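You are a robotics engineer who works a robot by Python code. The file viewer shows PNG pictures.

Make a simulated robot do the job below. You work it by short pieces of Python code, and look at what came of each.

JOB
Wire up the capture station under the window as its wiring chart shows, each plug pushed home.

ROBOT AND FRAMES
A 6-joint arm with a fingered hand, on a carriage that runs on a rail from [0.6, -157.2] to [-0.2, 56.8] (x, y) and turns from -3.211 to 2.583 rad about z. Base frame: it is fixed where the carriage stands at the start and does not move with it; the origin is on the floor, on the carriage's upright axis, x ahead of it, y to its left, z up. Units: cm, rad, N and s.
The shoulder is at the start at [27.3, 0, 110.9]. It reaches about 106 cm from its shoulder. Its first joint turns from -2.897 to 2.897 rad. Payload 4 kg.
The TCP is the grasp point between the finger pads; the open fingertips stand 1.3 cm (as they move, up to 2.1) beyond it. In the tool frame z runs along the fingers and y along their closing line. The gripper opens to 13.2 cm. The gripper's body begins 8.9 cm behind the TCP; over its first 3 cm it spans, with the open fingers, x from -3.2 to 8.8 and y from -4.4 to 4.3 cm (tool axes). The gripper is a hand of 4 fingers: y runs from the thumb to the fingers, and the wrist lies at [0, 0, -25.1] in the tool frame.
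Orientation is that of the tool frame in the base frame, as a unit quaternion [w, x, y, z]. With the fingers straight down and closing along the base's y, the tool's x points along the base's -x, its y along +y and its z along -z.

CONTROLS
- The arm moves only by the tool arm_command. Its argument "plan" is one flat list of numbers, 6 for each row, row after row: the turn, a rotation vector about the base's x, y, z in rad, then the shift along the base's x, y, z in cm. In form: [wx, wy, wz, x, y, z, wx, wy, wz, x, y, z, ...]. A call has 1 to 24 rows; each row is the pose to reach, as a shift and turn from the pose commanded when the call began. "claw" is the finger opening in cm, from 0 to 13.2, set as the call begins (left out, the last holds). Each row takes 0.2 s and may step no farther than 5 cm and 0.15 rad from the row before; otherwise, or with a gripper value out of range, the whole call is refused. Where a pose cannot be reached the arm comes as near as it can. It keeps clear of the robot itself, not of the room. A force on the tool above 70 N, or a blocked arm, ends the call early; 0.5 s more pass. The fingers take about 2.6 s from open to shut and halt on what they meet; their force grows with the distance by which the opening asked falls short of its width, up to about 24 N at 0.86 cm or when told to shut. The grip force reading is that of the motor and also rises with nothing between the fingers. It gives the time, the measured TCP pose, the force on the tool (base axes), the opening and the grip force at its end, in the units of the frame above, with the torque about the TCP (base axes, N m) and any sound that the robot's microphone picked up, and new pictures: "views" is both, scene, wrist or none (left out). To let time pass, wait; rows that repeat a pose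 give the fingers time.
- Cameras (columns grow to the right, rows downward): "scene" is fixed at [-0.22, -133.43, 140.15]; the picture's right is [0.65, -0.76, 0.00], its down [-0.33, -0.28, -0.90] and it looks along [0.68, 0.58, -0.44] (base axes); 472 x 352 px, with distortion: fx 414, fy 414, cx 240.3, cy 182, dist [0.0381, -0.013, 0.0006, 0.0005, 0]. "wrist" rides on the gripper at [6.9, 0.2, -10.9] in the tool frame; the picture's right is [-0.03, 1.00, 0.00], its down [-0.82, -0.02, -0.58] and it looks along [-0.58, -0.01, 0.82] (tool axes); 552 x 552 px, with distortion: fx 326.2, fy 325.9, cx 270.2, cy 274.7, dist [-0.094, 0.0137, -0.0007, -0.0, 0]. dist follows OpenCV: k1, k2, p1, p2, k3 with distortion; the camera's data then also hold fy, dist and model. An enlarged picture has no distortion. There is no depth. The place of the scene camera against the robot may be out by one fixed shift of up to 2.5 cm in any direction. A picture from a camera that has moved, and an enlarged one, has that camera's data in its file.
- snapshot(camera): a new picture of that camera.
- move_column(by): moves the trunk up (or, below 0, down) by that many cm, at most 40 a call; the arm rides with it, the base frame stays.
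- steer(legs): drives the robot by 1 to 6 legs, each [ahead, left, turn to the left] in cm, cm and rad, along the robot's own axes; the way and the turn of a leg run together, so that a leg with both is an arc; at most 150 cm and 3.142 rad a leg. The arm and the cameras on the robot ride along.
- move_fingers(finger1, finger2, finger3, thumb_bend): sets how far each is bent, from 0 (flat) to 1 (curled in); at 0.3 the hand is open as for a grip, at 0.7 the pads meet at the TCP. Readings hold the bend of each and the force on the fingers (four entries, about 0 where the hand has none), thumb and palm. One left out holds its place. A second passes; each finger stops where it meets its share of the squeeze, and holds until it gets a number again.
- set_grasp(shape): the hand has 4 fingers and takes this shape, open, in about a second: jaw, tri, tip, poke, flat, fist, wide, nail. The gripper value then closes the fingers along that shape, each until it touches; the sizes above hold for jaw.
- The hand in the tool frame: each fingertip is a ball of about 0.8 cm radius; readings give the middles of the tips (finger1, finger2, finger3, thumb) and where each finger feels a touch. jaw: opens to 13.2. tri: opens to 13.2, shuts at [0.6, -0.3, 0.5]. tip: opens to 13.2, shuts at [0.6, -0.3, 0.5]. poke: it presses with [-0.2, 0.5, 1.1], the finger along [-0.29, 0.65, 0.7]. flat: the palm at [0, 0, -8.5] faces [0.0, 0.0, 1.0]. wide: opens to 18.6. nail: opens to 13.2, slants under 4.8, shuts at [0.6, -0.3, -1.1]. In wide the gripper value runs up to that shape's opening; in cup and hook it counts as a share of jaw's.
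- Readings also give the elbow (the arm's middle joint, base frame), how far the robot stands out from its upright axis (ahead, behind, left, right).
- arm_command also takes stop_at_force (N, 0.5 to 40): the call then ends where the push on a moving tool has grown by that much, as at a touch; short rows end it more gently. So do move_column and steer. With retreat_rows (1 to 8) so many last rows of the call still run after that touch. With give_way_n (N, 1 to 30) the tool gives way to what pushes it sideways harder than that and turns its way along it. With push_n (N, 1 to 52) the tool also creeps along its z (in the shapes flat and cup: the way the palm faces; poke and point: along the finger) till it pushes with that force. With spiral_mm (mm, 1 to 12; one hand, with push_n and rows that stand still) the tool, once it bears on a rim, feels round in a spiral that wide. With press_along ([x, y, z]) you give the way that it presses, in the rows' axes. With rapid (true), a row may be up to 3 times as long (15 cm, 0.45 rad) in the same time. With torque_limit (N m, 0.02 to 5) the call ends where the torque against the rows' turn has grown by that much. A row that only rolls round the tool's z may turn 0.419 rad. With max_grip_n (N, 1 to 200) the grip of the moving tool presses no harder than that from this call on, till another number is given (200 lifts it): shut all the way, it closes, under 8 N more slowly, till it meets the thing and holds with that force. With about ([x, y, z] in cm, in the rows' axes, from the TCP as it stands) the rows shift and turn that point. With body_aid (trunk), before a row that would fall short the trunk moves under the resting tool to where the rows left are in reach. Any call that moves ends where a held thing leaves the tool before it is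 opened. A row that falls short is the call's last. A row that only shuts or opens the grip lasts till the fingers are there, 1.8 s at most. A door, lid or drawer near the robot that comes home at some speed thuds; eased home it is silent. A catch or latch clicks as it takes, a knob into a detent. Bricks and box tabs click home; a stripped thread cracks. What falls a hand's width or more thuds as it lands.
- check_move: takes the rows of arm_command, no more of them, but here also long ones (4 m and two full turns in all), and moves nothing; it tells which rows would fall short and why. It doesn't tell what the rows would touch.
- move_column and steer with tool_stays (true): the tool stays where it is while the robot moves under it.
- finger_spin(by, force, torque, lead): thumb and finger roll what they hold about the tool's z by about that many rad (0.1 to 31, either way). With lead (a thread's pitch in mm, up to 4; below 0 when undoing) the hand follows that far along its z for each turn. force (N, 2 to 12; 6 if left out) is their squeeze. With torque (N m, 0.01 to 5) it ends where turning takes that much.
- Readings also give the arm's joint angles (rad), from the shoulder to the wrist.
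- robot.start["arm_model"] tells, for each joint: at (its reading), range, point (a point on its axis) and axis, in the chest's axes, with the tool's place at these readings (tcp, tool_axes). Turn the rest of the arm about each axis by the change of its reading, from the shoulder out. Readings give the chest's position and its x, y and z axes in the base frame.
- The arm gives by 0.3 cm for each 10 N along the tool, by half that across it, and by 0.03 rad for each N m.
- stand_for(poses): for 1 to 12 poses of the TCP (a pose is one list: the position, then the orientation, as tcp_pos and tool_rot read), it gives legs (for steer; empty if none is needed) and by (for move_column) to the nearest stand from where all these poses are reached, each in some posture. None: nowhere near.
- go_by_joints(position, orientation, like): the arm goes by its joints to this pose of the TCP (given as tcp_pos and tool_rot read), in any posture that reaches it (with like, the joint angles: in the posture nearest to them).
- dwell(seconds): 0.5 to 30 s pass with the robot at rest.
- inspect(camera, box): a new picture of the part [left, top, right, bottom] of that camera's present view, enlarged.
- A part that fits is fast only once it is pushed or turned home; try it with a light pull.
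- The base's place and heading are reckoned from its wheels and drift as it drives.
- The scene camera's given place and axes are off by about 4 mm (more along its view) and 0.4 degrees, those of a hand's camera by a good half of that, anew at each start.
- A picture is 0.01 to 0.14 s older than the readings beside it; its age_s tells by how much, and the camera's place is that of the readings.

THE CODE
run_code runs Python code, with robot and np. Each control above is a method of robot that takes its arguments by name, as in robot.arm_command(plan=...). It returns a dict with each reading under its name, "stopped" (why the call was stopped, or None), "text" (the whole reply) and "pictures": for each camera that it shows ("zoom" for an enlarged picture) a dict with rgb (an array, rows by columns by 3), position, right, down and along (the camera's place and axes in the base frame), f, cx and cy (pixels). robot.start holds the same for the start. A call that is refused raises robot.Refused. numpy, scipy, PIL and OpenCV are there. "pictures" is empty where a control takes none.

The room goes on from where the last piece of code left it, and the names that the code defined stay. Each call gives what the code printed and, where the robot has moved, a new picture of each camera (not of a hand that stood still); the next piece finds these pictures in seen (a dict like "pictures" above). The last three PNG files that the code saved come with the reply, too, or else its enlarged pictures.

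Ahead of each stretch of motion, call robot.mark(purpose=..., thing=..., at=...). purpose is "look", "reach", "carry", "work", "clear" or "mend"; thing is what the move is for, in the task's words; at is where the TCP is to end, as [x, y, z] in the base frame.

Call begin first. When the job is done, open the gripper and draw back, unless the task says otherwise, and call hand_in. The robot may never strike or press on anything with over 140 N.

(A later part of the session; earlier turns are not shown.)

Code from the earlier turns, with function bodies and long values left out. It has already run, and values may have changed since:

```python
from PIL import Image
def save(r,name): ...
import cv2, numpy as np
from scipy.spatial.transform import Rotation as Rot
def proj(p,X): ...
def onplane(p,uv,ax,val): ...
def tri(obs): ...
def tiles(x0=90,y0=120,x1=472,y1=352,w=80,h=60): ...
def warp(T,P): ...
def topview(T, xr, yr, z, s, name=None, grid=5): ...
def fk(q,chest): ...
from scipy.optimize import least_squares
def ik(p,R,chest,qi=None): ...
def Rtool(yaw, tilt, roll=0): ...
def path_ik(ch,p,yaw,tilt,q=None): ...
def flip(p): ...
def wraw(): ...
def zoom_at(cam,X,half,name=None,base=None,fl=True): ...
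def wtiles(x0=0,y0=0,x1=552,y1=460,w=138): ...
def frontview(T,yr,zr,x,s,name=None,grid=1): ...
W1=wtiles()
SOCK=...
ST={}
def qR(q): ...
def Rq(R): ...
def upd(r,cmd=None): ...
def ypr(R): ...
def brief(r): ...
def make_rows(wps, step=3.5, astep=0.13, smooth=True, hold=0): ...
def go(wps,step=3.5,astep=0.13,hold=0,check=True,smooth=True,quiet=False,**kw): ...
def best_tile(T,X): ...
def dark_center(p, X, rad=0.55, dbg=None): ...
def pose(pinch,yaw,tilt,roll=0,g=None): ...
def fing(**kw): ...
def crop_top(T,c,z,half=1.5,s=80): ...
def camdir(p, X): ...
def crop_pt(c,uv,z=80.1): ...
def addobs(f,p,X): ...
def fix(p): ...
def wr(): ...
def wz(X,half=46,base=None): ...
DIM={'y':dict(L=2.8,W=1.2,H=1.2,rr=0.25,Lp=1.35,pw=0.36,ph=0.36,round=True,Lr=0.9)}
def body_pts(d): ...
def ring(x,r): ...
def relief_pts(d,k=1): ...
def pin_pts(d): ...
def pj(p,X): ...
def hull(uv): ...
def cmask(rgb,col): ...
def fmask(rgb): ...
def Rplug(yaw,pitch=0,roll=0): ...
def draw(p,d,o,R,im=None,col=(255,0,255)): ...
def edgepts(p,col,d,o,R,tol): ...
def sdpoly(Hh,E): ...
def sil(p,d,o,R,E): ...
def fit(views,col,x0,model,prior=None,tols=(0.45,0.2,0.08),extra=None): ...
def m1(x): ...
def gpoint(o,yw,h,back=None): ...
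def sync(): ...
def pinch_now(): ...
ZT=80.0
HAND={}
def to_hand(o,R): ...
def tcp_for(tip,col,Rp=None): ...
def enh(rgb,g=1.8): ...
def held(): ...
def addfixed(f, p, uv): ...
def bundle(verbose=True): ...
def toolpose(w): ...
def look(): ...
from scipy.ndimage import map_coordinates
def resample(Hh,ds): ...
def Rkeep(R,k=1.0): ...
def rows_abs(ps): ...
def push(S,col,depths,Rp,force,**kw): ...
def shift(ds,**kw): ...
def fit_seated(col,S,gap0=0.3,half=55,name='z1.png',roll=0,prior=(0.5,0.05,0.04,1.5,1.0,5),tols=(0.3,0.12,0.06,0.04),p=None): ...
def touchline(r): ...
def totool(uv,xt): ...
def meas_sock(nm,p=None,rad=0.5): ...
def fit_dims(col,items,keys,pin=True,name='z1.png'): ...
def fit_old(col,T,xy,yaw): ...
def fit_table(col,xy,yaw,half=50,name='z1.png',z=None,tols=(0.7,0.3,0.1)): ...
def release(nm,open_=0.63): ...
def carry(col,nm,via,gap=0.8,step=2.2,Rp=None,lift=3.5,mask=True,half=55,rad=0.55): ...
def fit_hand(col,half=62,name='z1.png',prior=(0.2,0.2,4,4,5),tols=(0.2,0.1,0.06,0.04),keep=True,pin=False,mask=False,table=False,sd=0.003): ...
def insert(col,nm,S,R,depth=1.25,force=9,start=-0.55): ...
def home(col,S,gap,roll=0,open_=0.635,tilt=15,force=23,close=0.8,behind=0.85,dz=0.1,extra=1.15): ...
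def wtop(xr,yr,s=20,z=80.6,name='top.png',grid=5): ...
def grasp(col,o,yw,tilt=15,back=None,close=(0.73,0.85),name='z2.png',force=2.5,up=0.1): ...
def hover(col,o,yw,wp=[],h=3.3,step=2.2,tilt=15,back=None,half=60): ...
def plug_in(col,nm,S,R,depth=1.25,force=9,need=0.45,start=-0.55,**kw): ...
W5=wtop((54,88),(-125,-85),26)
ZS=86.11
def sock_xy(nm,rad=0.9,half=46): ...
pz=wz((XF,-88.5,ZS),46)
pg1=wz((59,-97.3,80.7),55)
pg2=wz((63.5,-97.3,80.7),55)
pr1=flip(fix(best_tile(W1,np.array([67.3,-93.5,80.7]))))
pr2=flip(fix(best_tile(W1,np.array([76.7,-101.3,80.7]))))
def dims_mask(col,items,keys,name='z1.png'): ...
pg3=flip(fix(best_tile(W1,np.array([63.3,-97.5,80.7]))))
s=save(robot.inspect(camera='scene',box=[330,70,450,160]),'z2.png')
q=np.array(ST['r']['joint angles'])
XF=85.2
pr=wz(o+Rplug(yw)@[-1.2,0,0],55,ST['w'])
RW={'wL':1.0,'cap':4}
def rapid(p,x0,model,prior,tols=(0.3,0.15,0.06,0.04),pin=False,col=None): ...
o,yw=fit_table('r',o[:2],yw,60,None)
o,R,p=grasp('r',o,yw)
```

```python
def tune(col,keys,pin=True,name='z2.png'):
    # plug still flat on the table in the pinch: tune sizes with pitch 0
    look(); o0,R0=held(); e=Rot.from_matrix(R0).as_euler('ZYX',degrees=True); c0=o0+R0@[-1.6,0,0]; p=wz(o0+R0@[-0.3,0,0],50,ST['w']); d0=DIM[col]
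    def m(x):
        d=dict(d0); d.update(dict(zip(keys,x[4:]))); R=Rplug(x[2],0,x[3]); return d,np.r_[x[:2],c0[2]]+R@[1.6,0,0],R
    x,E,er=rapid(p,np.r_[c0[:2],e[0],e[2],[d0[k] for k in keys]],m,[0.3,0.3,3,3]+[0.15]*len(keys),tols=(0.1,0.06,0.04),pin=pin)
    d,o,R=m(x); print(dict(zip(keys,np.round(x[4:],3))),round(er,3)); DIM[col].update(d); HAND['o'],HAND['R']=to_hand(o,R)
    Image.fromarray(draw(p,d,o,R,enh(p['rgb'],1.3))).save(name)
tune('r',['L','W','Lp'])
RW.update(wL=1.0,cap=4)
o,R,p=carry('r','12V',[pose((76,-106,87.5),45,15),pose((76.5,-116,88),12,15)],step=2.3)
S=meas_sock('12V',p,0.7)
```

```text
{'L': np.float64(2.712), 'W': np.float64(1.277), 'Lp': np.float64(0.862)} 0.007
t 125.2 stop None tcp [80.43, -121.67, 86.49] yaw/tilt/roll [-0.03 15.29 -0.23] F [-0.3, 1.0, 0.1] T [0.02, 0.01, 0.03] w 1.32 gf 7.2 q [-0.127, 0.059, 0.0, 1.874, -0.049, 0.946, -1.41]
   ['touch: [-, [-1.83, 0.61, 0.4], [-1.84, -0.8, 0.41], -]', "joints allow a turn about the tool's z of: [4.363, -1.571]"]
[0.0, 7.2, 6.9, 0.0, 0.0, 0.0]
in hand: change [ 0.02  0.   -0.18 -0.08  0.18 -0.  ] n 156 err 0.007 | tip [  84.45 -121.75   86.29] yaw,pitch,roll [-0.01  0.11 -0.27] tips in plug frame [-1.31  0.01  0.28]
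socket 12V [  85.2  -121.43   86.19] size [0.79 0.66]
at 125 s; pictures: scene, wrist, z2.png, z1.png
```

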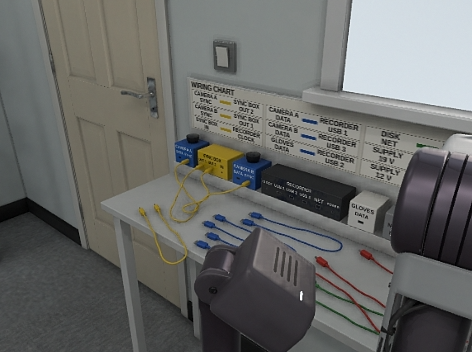

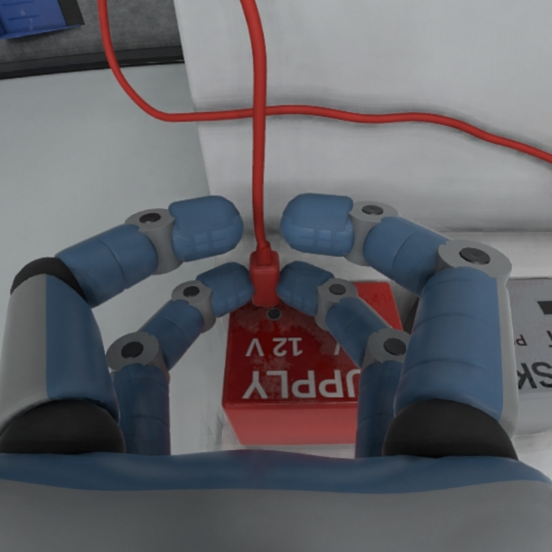

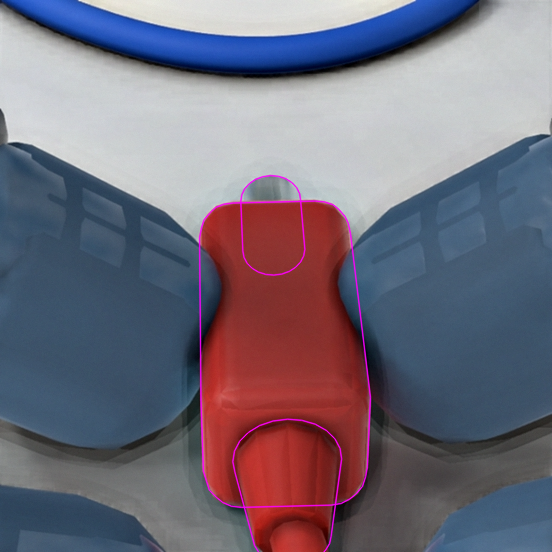

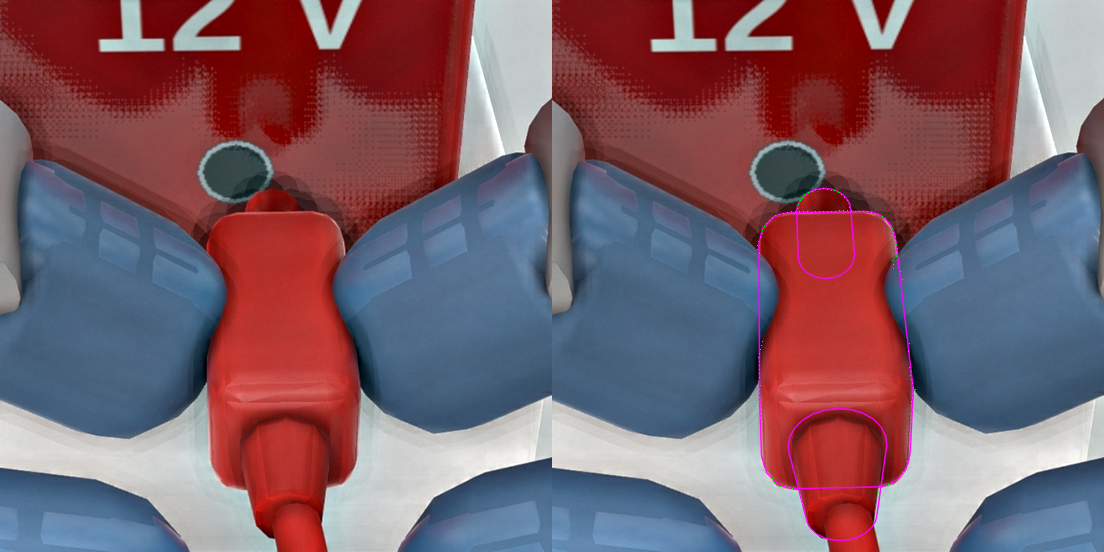

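```python
S=onplane(p,(235.5,171),0,XF); print(S)
r=plug_in('r','12V',S,R,depth=0.95,need=0.3,open_=0.63)
```

```text
[  85.2  -121.41   86.22]
t 127.2 stop None tcp [82.09, -121.16, 86.17] yaw/tilt/roll [-0.05 15.29 -0.34] F [-2.2, -0.4, 0.6] T [-0.02, 0.02, 0.01] w 1.32 gf 5.3 q [-0.134, 0.098, 0.0, 1.833, -0.051, 0.949, -1.403]
   ['touch: [-, [-1.85, 0.58, 0.4], [-1.95, -0.68, 0.36], -]', "joints allow a turn about the tool's z of: [4.363, -1.571]"]
   ff [0.0, 5.4, 5.9, 0.2, 0.0, 0.1] mean None
in hand: change [-0.15 -0.03 -1.51  5.8   4.29  0.  ] n 119 err 0.016 | tip [  85.96 -121.14   86.19] yaw,pitch,roll [-1.5   5.87  4.02] tips in plug frame [-1.21  0.05  0.48]
t 128.6 bend [0.72, 0.63, 0.63, 0.56] tips [[1.84, 1.36, -1.03], [-1.86, 2.03, 0.47], [-1.73, -1.99, 0.52], [1.73, -1.39, -1.16]] ff [0.0, 0.1, 0.1, 0.1, 0.0, 0.1] gf 0.0 F [-0.97, -0.06, -0.17] stop None
seated: gap,dy,dz,yaw,pitch,roll [ 0.36  0.07  0.03 -1.57  0.81  4.64] 190 0.012
t 130.6 bend [0.72, 0.71, 0.71, 0.56] tips [[1.84, 1.36, -1.03], [-1.81, 0.89, 0.07], [-1.75, -0.7, 0.09], [1.73, -1.39, -1.16]] ff [0.1, 6.3, 6.3, 0.0, 0.0, 0.0] gf 6.6 F [0.18, -0.18, -0.03] stop None
['touch: [-, [-1.85, 0.28, 0.22], [-1.88, -0.27, 0.23], -]']
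t 132.6 stop stopped in row 7: the force on the tool changed by as much as was asked; the commanded pose now lies on the row's line, as far along as the tool got tcp [79.88, -121.15, 85.66] yaw/tilt/roll [-0.1  14.36  0.13] F [-3.7, -1.2, 0.5] T [-0.02, -0.01, 0.0] w 1.29 gf 7.2 q [-0.134, 0.059, 0.0, 1.888, -0.044, 0.944, -1.401]
   ['touch: [-, [-1.81, 0.28, 0.19], [-1.88, -0.27, 0.22], -]', "joints allow a turn about the tool's z of: [4.363, -1.571]", 'heard: snap', "stopped in row 7: the force on the tool changed by as much as was asked; the commanded pose now lies on the row's line, as far along as the tool got"]
   ff [0.1, 6.7, 7.8, 0.0, 0.0, 0.1] mean None
SNAP
at 133 s; pictures: scene, wrist, z0.png, z1.png, z2.png
```

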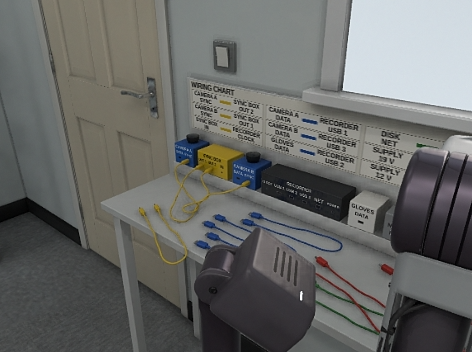

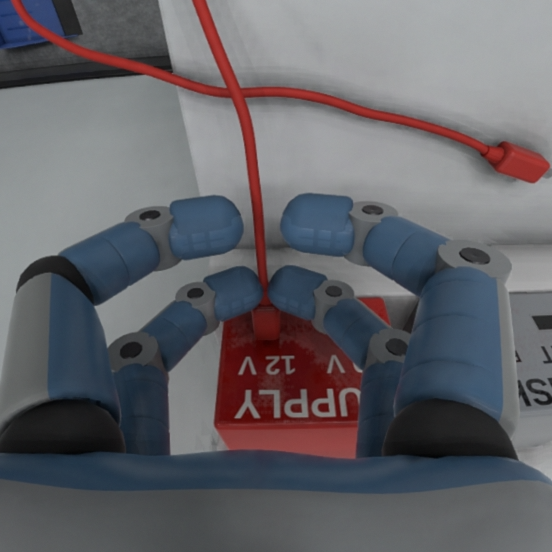

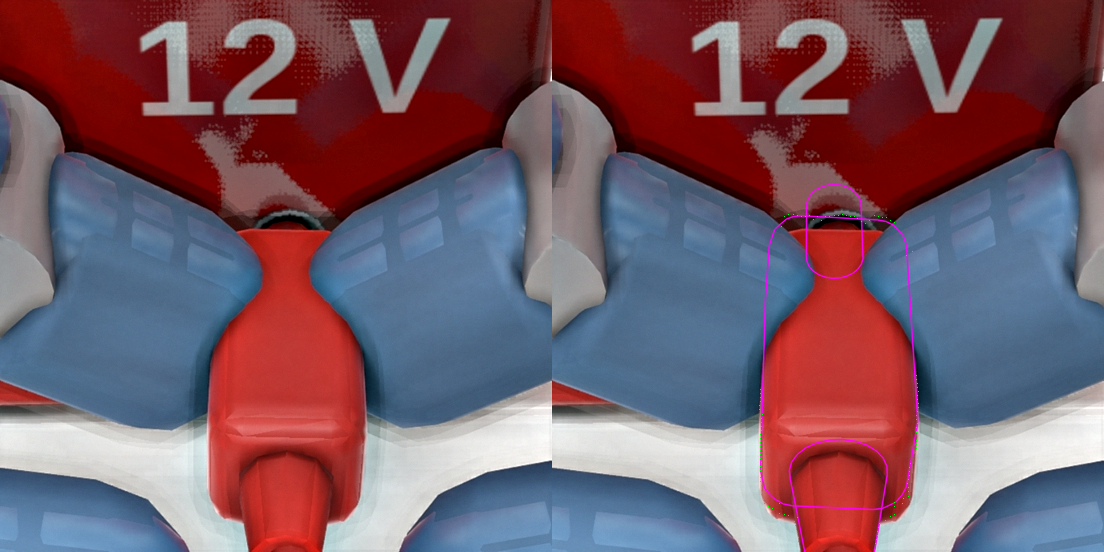

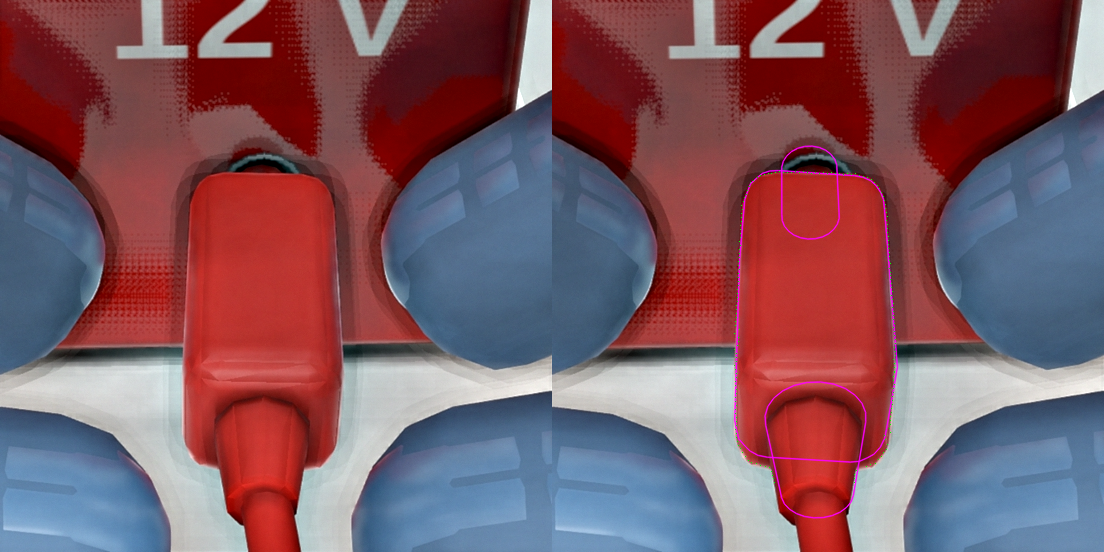

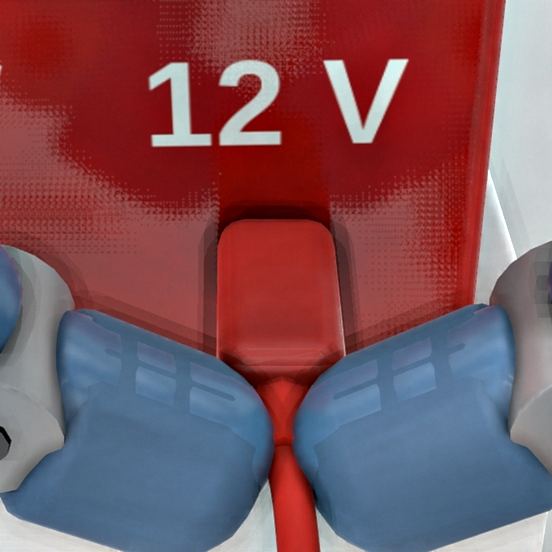

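```python
w=look(); X=onplane(w,(521,163),2,80.9); X2=onplane(w,(489,152),2,80.65); print(X,X2)
yw0=np.degrees(np.arctan2(*(X-X2)[[1,0]])); print(yw0)
o,yw=fit_table('r',X[:2]+Rplug(yw0)[:2,0]*1.3,yw0,50,'z1.png')
print(onplane(w,(165,60),2,80),onplane(w,(200,195),2,80),ST['r']['time_s'],robot.snapshot(camera='scene').get('time_s'))
```

```text
[  78.77 -108.68   80.9 ] [  78.34 -110.47   80.65]
76.66378753629282
plug front [  79.28 -107.3 ] z 80.64 yaw 73.9 [344] 0.016
[  74.31 -125.24   80.  ] [  81.04 -125.01   80.  ] 132.6 None
at 133 s; pictures: z1.png
```

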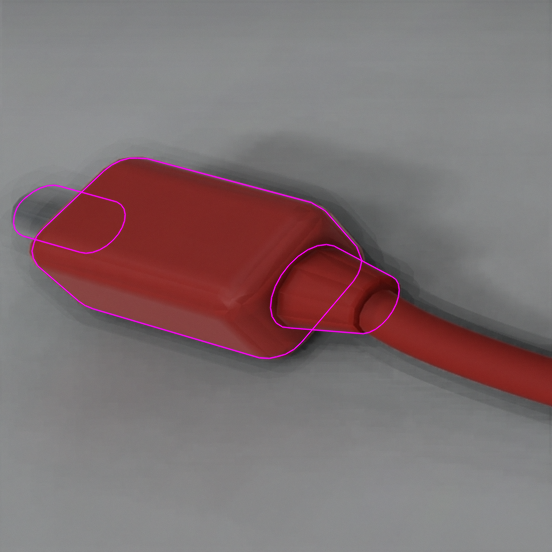

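```python
wp=release('SUPPLY 12 V',0.625)
robot.mark(purpose='reach',thing='other plug of the rear red cable',at=[float(v) for v in pose(gpoint(o,yw,1.0),yw,15)[0]])
RW.update(wL=0.4,cap=8)
o,yw=hover('r',o,yw,wp+[pose((78.3,-113,89.5),35,15),pose(gpoint(o,yw,6.5)+[-0.3,0,0],yw-6,15)],back=1.75)
```

```text
t 133.9 bend [0.72, 0.62, 0.62, 0.57] tips [[1.84, 1.36, -1.03], [-1.79, 2.14, 0.51], [-1.8, -2.04, 0.56], [1.73, -1.39, -1.16]] ff [0.1, 0.0, 0.0, 0.0, 0.0, 0.0] gf 0.1 F [-0.69, -0.31, -0.08] stop None
t 137.1 stop None tcp [78.14, -110.75, 83.35] yaw/tilt/roll [74.17 15.19 -0.1 ] F [0.4, -0.3, 0.2] T [-0.02, -0.01, 0.0] w 1.28 gf 0.2 q [-0.215, 0.155, 0.0, 1.841, 0.271, 1.03, -2.765]
   ["joints allow a turn about the tool's z of: [5.76, -0.175]"]
plug front [  79.18 -107.08] z 80.64 yaw 74.2 [278] 0.018
at 137 s; pictures: scene, wrist, z1.png
```

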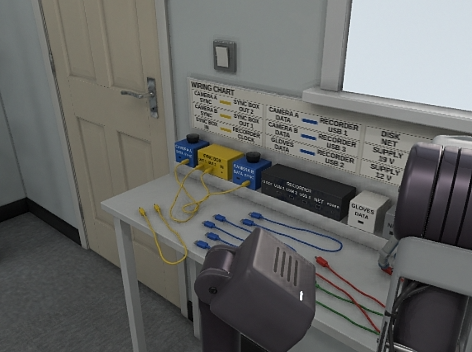

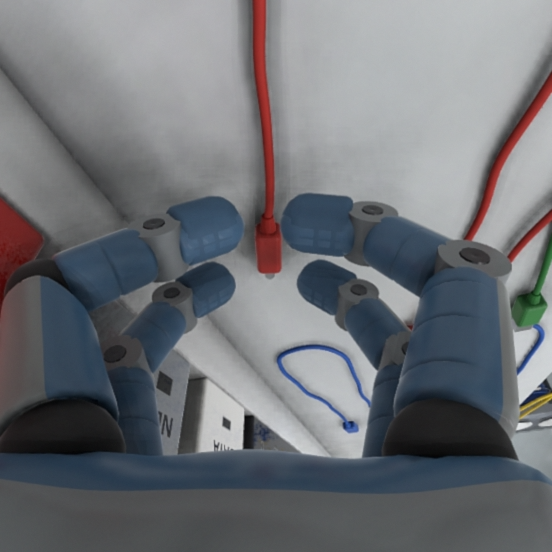

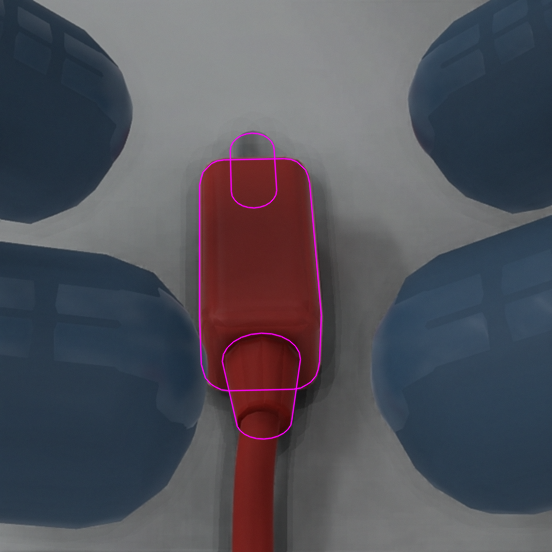

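```python
o,R,p=grasp('r',o,yw,back=1.85)
if o is not None and min(ST['r']['finger forces'][1:3])>5:
    o,R,p=carry('r','D_POW',[pose((77.5,-109.5,87),38,15)],step=2.0)
    S=meas_sock('D_POW',p,0.7)
```

```text
down: stop True F [0.2, -0.2, 2.1] ff [0.0, 1.8, 0.8, 0.1, 0.0, 0.1] ['touch: [-, [-1.39, 2.04, 1.51], [-1.38, -2.12, 1.53], -]'] q [-0.218, 0.175, 0.0, 1.88, 0.278, 0.977, -2.782]
pinch [  78.73 -108.96   81.02] want [  78.67 -108.86   81.  ]
t 140.1 bend [0.72, 0.68, 0.67, 0.99] tips [[1.84, 1.36, -1.03], [-1.84, 1.14, 0.39], [-1.87, -1.42, 0.47], [1.73, -1.39, -1.16]] ff [0.1, 2.1, 2.2, 0.1, 0.0, 0.0] gf 2.2 F [0.02, -0.16, 0.96] stop None
t 141.0 bend [0.72, 0.69, 0.67, 0.94] tips [[1.84, 1.36, -1.03], [-1.75, 1.15, 0.39], [-1.83, -1.24, 0.46], [1.73, -1.39, -1.16]] ff [0.0, 6.9, 6.9, 0.0, 0.0, 0.0] gf 6.4 F [-0.1, -0.16, 0.09] stop None
['touch: [-, [-1.8, 0.54, 0.41], [-1.8, -0.8, 0.33], -]']
in hand: change [-0.03  0.05  0.35  0.41  1.04  0.03] n 138 err 0.009 | tip [  79.34 -106.25   80.74] yaw,pitch,roll [74.55  0.41  1.04] tips in plug frame [-1.86  0.06  0.39]
t 144.2 stop None tcp [79.87, -110.29, 86.48] yaw/tilt/roll [-0.14 14.59 -0.21] F [0.1, 0.3, 0.2] T [0.01, 0.01, 0.02] w 1.29 gf 7.1 q [-0.375, 0.12, 0.0, 1.798, -0.115, 0.993, -1.131]
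   ['touch: [-, [-1.84, 0.61, 0.41], [-1.86, -0.64, 0.43], -]', "joints allow a turn about the tool's z of: [4.014, -1.745]"]
[0.1, 6.8, 7.0, 0.1, 0.0, 0.0]
in hand: change [ 0.01 -0.    0.64  0.98  0.09  0.  ] n 136 err 0.006 | tip [  84.44 -110.42   86.16] yaw,pitch,roll [0.74 0.87 0.98] tips in plug frame [-1.86  0.06  0.38]
socket D_POW [  85.2  -110.34   86.18] size [0.62 0.65]
at 144 s; pictures: scene, wrist, z2.png, z1.png
```

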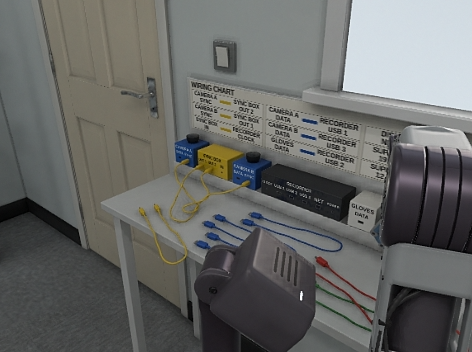

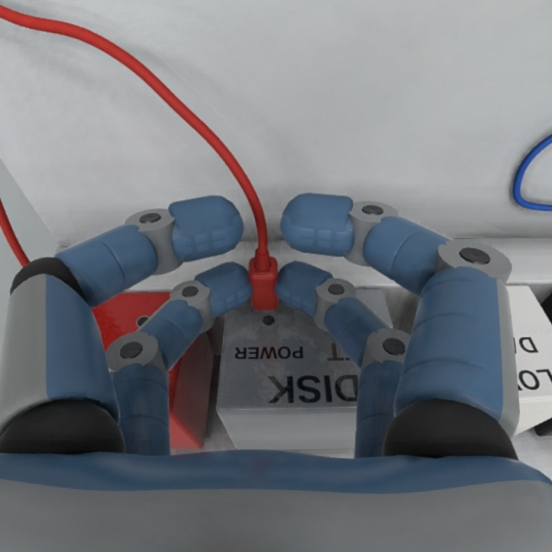

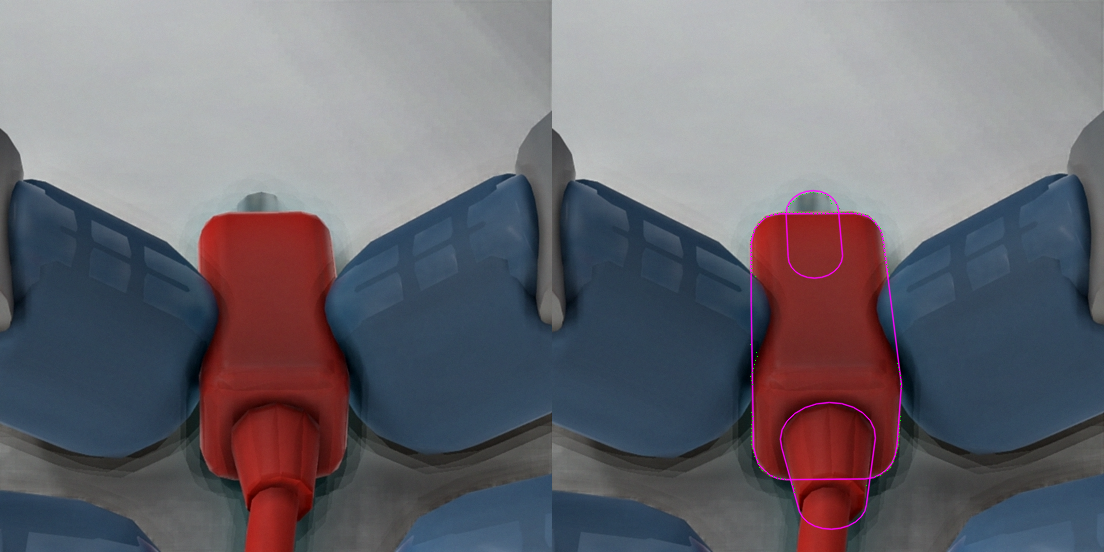

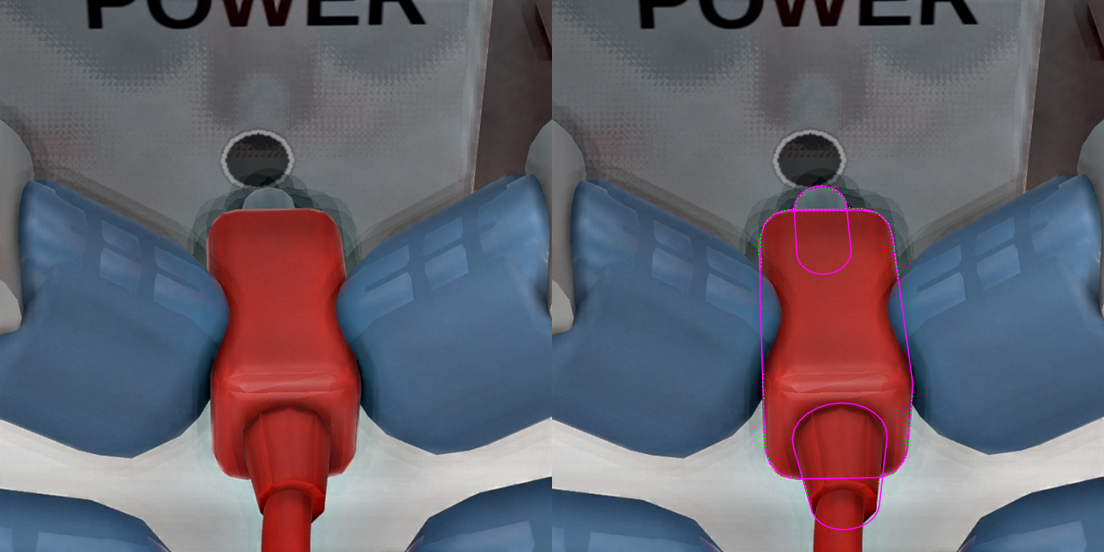

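```python
r=plug_in('r','D_POW',S,R,depth=0.75,need=0.3,open_=0.63)
```

```text
t 145.9 stop None tcp [81.17, -110.12, 86.46] yaw/tilt/roll [-0.9  13.67  0.22] F [-4.2, 0.4, 0.8] T [-0.02, -0.02, -0.03] w 1.29 gf 7.0 q [-0.363, 0.159, 0.0, 1.747, -0.101, 1.019, -1.138]
   ['touch: [-, [-1.74, 0.46, 0.45], [-1.76, -0.76, 0.44], -]', "joints allow a turn about the tool's z of: [4.014, -1.745]"]
   ff [0.1, 7.0, 7.3, 0.0, 0.0, 0.1] mean None
in hand: change [-0.21 -0.03  0.19  4.69  0.69  0.  ] n 129 err 0.011 | tip [  85.59 -110.39   86.22] yaw,pitch,roll [-0.05  4.68  2.09] tips in plug frame [-1.68  0.1   0.52]
t 147.2 bend [0.72, 0.63, 0.63, 0.91] tips [[1.84, 1.36, -1.03], [-1.79, 1.99, 0.51], [-1.77, -2.05, 0.45], [1.73, -1.39, -1.16]] ff [0.0, 0.0, 0.0, 0.0, 0.1, 0.1] gf 0.0 F [-1.08, -0.17, -0.07] stop None
seated: gap,dy,dz,yaw,pitch,roll [ 0.48 -0.02  0.03 -0.34  1.4   0.37] 183 0.008
t 148.9 bend [0.72, 0.71, 0.71, 0.56] tips [[1.84, 1.36, -1.03], [-1.84, 0.89, 0.23], [-1.81, -0.89, 0.15], [1.73, -1.39, -1.16]] ff [0.0, 5.7, 6.5, 0.0, 0.1, 0.0] gf 6.1 F [0.37, 0.01, -0.05] stop None
['touch: [-, [-1.96, 0.34, 0.22], [-1.9, -0.27, 0.23], -]']
t 151.1 stop stopped in row 8: the force on the tool changed by as much as was asked; the commanded pose now lies on the row's line, as far along as the tool got tcp [80.01, -110.33, 85.82] yaw/tilt/roll [-0.26 14.25 -0.2 ] F [-5.2, 1.0, -0.4] T [-0.04, -0.07, 0.04] w 1.31 gf 6.0 q [-0.374, 0.129, 0.0, 1.805, -0.115, 0.983, -1.133]
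   ['touch: [-, [-2.13, 0.42, 0.14], [-1.97, -0.37, 0.11], -]', "joints allow a turn about the tool's z of: [4.014, -1.745]", 'heard: snap', "stopped in row 8: the force on the tool changed by as much as was asked; the commanded pose now lies on the row's line, as far along as the tool got"]
   ff [0.1, 6.2, 5.7, 0.1, 0.1, 0.0] mean None
SNAP
at 151 s; pictures: scene, wrist, z0.png, z1.png, z2.png
```

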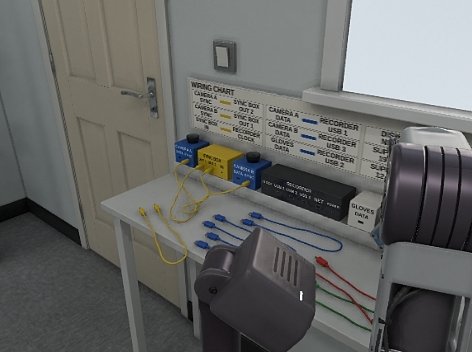

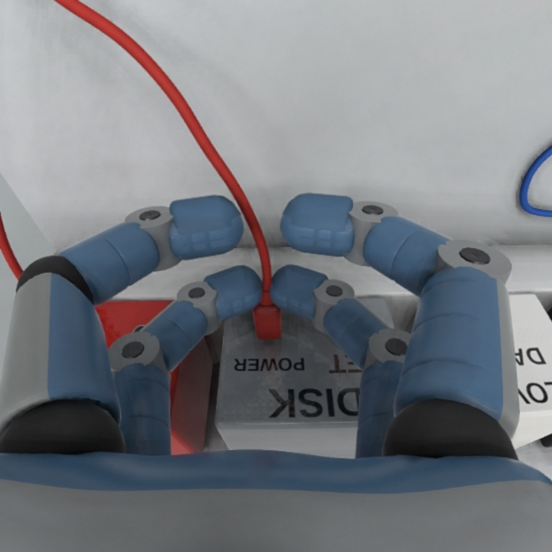

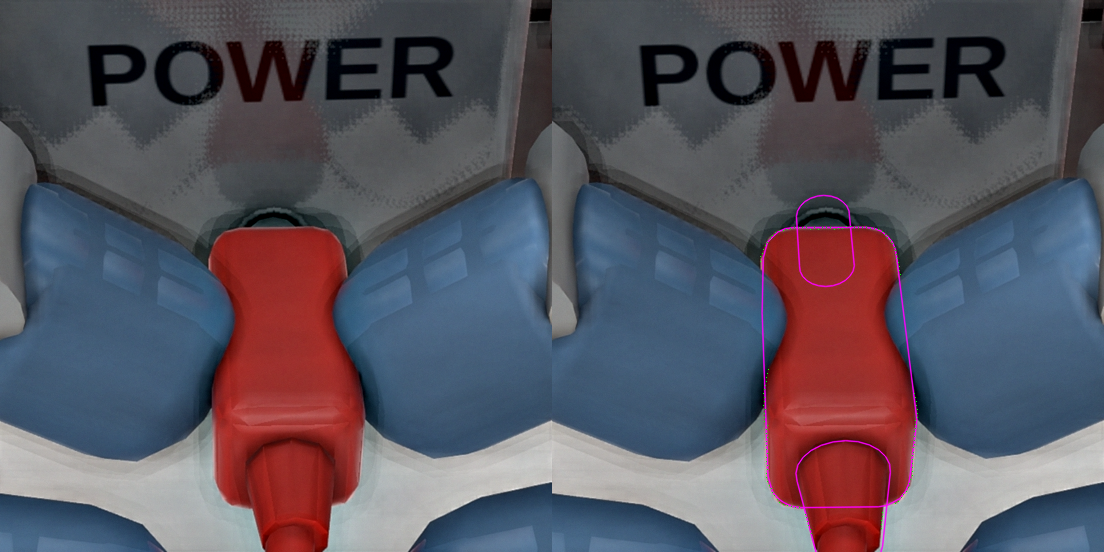

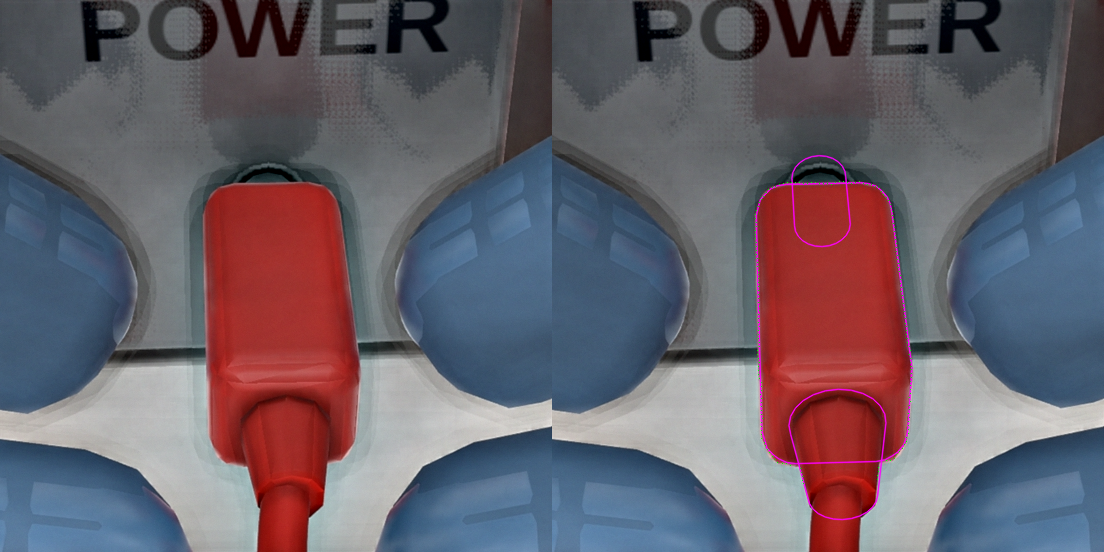

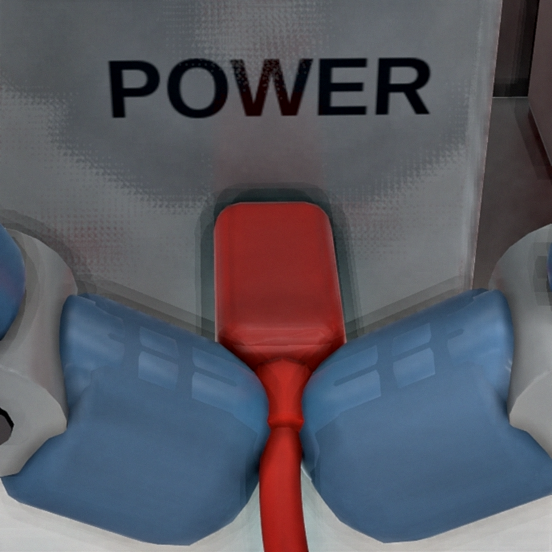

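```python
o,yw=fit_old('r',W1,(72.1,-94.6),73); o=o+[0.15,0.2,0]
wp=release('DISK POWER',0.625)
robot.mark(purpose='reach',thing='rear plug of the second red cable',at=[float(v) for v in pose(gpoint(o,yw,1.0),yw,15)[0]])
o,yw=hover('r',o,yw,wp+[pose((76,-103,89.5),35,15),pose(gpoint(o,yw,6.5),yw-6,15)],back=1.8)
```

```text
[ 71.93 -94.37  72.85] [115] 0.038
t 152.2 bend [0.72, 0.63, 0.63, 0.57] tips [[1.84, 1.36, -1.03], [-1.85, 2.01, 0.4], [-1.87, -2.11, 0.4], [1.73, -1.39, -1.16]] ff [0.1, 0.0, 0.0, 0.0, 0.0, 0.1] gf 0.2 F [-1.2, 0.18, 0.04] stop None
t 155.5 stop None tcp [70.98, -97.6, 83.31] yaw/tilt/roll [72.76 14.97 -0.03] F [0.3, 0.0, -0.4] T [0.0, -0.01, -0.03] w 1.31 gf 0.0 q [-0.546, 0.115, 0.0, 1.89, 0.211, 0.944, -2.393]
   ["joints allow a turn about the tool's z of: [5.411, -0.524]"]
plug front [ 72.2  -94.23] z 80.64 yaw 73.0 [303] 0.016
at 155 s; pictures: scene, wrist, z1.png
```

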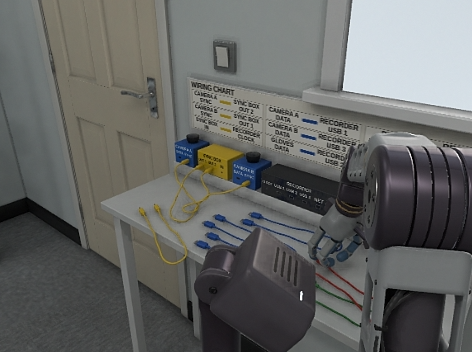

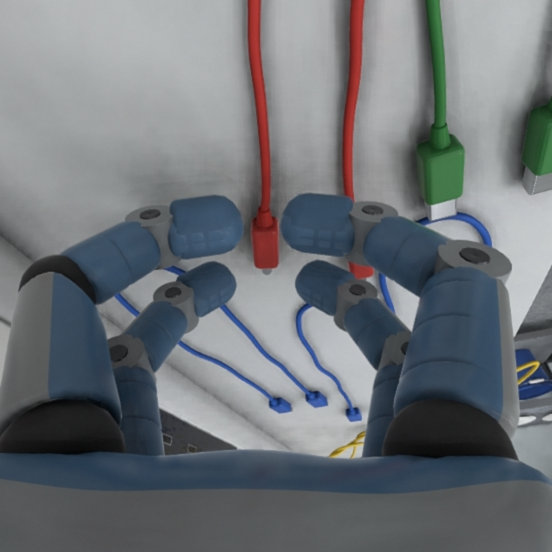

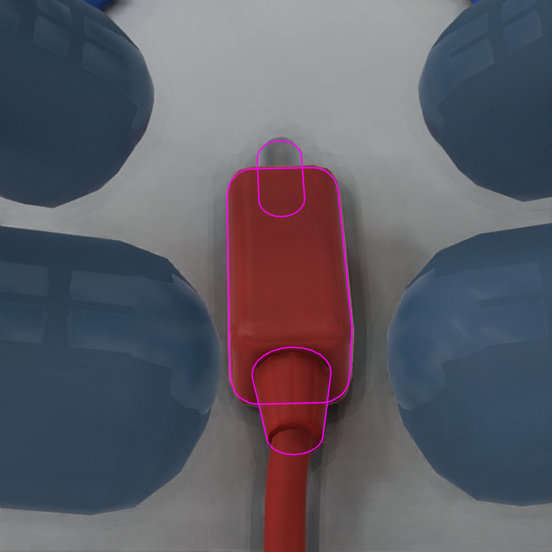

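```python
o,R,p=grasp('r',o,yw,back=1.8)
if o is not None and min(ST['r']['finger forces'][1:3])>5:
    o,R,p=carry('r','R_POW',[pose((75,-93,86.5),35,15)],step=2.0)
```

```text
down: stop True F [-0.2, -0.8, 1.0] ff [0.0, 0.8, 0.7, 0.1, 0.1, 0.0] ['touch: [-, [-1.43, 2.03, 1.57], [-1.52, -2.02, 1.59], -]'] q [-0.543, 0.134, 0.0, 1.932, 0.223, 0.89, -2.423]
pinch [ 71.52 -96.04  81.07] want [ 71.67 -95.95  81.  ]
t 158.7 bend [0.72, 0.66, 0.69, 0.94] tips [[1.84, 1.36, -1.03], [-1.69, 1.5, 0.57], [-1.8, -0.97, 0.38], [1.73, -1.39, -1.16]] ff [0.0, 4.4, 4.5, 0.0, 0.1, 0.0] gf 4.8 F [0.07, -0.09, 1.01] stop None
t 159.6 bend [0.72, 0.66, 0.7, 0.97] tips [[1.84, 1.36, -1.03], [-1.81, 1.4, 0.54], [-1.8, -0.97, 0.38], [1.73, -1.39, -1.16]] ff [0.1, 8.1, 8.0, 0.1, 0.1, 0.0] gf 8.4 F [-0.06, 0.09, 0.04] stop None
['touch: [-, [-1.79, 0.86, 0.53], [-1.76, -0.38, 0.37], -]']
in hand: change [-0.28  0.35  0.24  0.72 -1.04  0.02] n 140 err 0.008 | tip [ 72.02 -93.57  80.71] yaw,pitch,roll [73.25  0.72 -1.04] tips in plug frame [-1.64 -0.02  0.37]
t 162.7 stop None tcp [79.98, -90.52, 86.48] yaw/tilt/roll [-0.13 14.48 -0.1 ] F [-0.6, 0.1, -1.0] T [0.01, -0.01, 0.02] w 1.33 gf 8.2 q [-0.703, 0.368, 0.0, 1.456, -0.182, 1.133, -0.794]
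   ['touch: [-, [-1.92, 0.85, 0.48], [-1.84, -0.45, 0.37], -]', "joints allow a turn about the tool's z of: [3.665, -2.094]"]
[0.0, 8.0, 8.0, 0.0, 0.0, 0.0]
in hand: change [ 0.01 -0.01  0.28  1.5  -0.41  0.  ] n 137 err 0.007 | tip [ 84.41 -90.46  86.06] yaw,pitch,roll [ 0.17  1.59 -1.58] tips in plug frame [-1.63 -0.01  0.36]
at 163 s; pictures: scene, wrist, z2.png, z1.png
```

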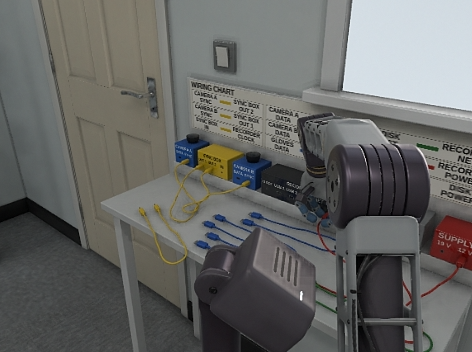

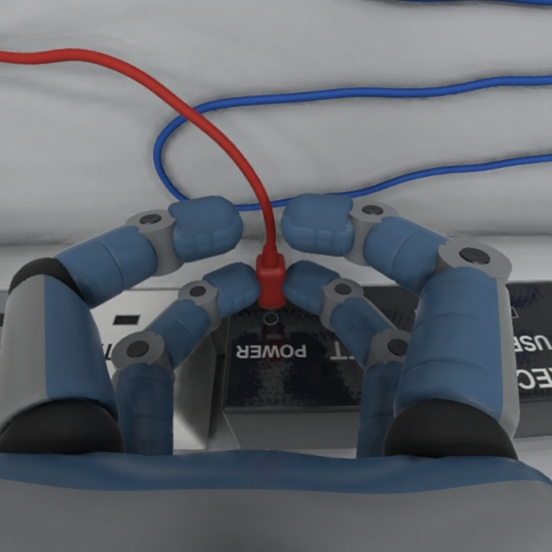

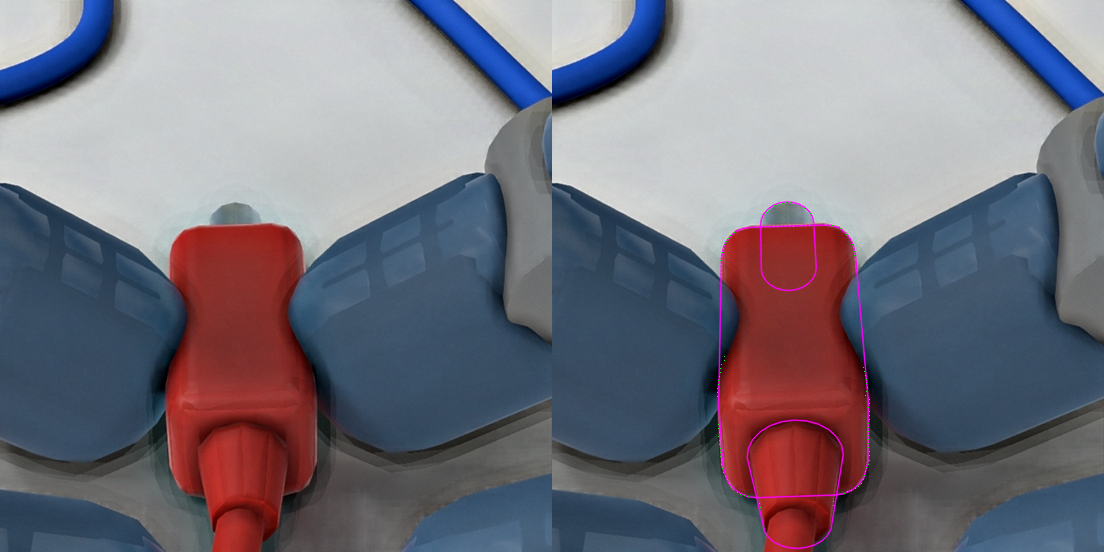

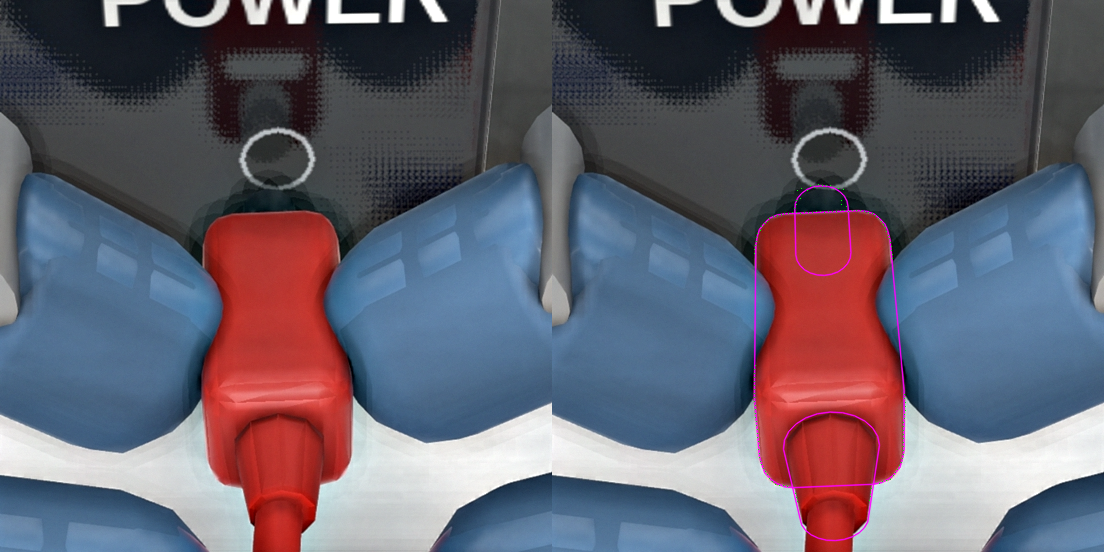

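```python
o,R,p2=fit_hand('r',55,None,pin=False); S=onplane(p,(277.5,159),0,XF); print(S)
r=plug_in('r','R_POW',S,R,depth=0.75,need=0.3,open_=0.63)
```

```text
in hand: change [ 0.    0.01  0.04 -0.1  -0.06  0.  ] n 119 err 0.005 | tip [ 84.41 -90.45  86.06] yaw,pitch,roll [ 0.23  1.52 -1.63] tips in plug frame [-1.63 -0.02  0.36]
[ 85.2  -90.57  86.06]
t 164.8 stop None tcp [81.53, -90.8, 86.46] yaw/tilt/roll [-0.35 12.86 -0.08] F [-3.5, 0.3, -0.4] T [0.01, 0.01, 0.04] w 1.33 gf 6.1 q [-0.675, 0.405, 0.0, 1.391, -0.154, 1.178, -0.833]
   ['touch: [-, [-1.86, 0.97, 0.36], [-1.81, -0.49, 0.26], -]', "joints allow a turn about the tool's z of: [3.84, -2.094]"]
   ff [0.0, 6.8, 6.5, 0.1, 0.0, 0.0] mean None
in hand: change [-0.26 -0.    2.31  3.93 -0.59  0.  ] n 118 err 0.013 | tip [ 85.72 -90.5   86.16] yaw,pitch,roll [ 2.43  3.75 -2.18] tips in plug frame [-1.44 -0.01  0.65]
t 165.7 bend [0.72, 0.63, 0.63, 0.57] tips [[1.84, 1.36, -1.03], [-1.79, 2.02, 0.5], [-1.79, -1.94, 0.45], [1.73, -1.39, -1.16]] ff [0.0, 0.0, 0.1, 0.0, 0.1, 0.0] gf 0.1 F [-0.9, 0.02, 0.24] stop None
seated: gap,dy,dz,yaw,pitch,roll [ 0.52  0.03  0.06  2.05 -0.07 -2.28] 186 0.011
t 167.8 bend [0.72, 0.71, 0.71, 0.56] tips [[1.84, 1.36, -1.03], [-1.8, 0.89, 0.16], [-1.79, -0.88, 0.11], [1.73, -1.39, -1.16]] ff [0.0, 5.1, 6.1, 0.0, 0.0, 0.0] gf 5.4 F [0.26, -0.04, 0.13] stop None
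['touch: [-, [-1.88, 0.29, 0.16], [-1.92, -0.33, 0.26], -]']
t 169.7 stop stopped in row 7: the force on the tool changed by as much as was asked; the commanded pose now lies on the row's line, as far along as the tool got tcp [79.7, -90.66, 85.91] yaw/tilt/roll [ 0.21 14.48 -0.14] F [-3.7, 0.8, -0.2] T [0.02, 0.02, 0.03] w 1.33 gf 6.3 q [-0.707, 0.365, 0.0, 1.477, -0.183, 1.117, -0.796]
   ['touch: [-, [-2.06, 0.43, 0.33], [-1.95, -0.32, 0.14], -]', "joints allow a turn about the tool's z of: [3.665, -2.094]", 'heard: snap', "stopped in row 7: the force on the tool changed by as much as was asked; the commanded pose now lies on the row's line, as far along as the tool got"]
   ff [0.0, 6.8, 5.8, 0.0, 0.0, 0.0] mean None
SNAP
at 170 s; pictures: scene, wrist, z0.png, z1.png, z2.png
```

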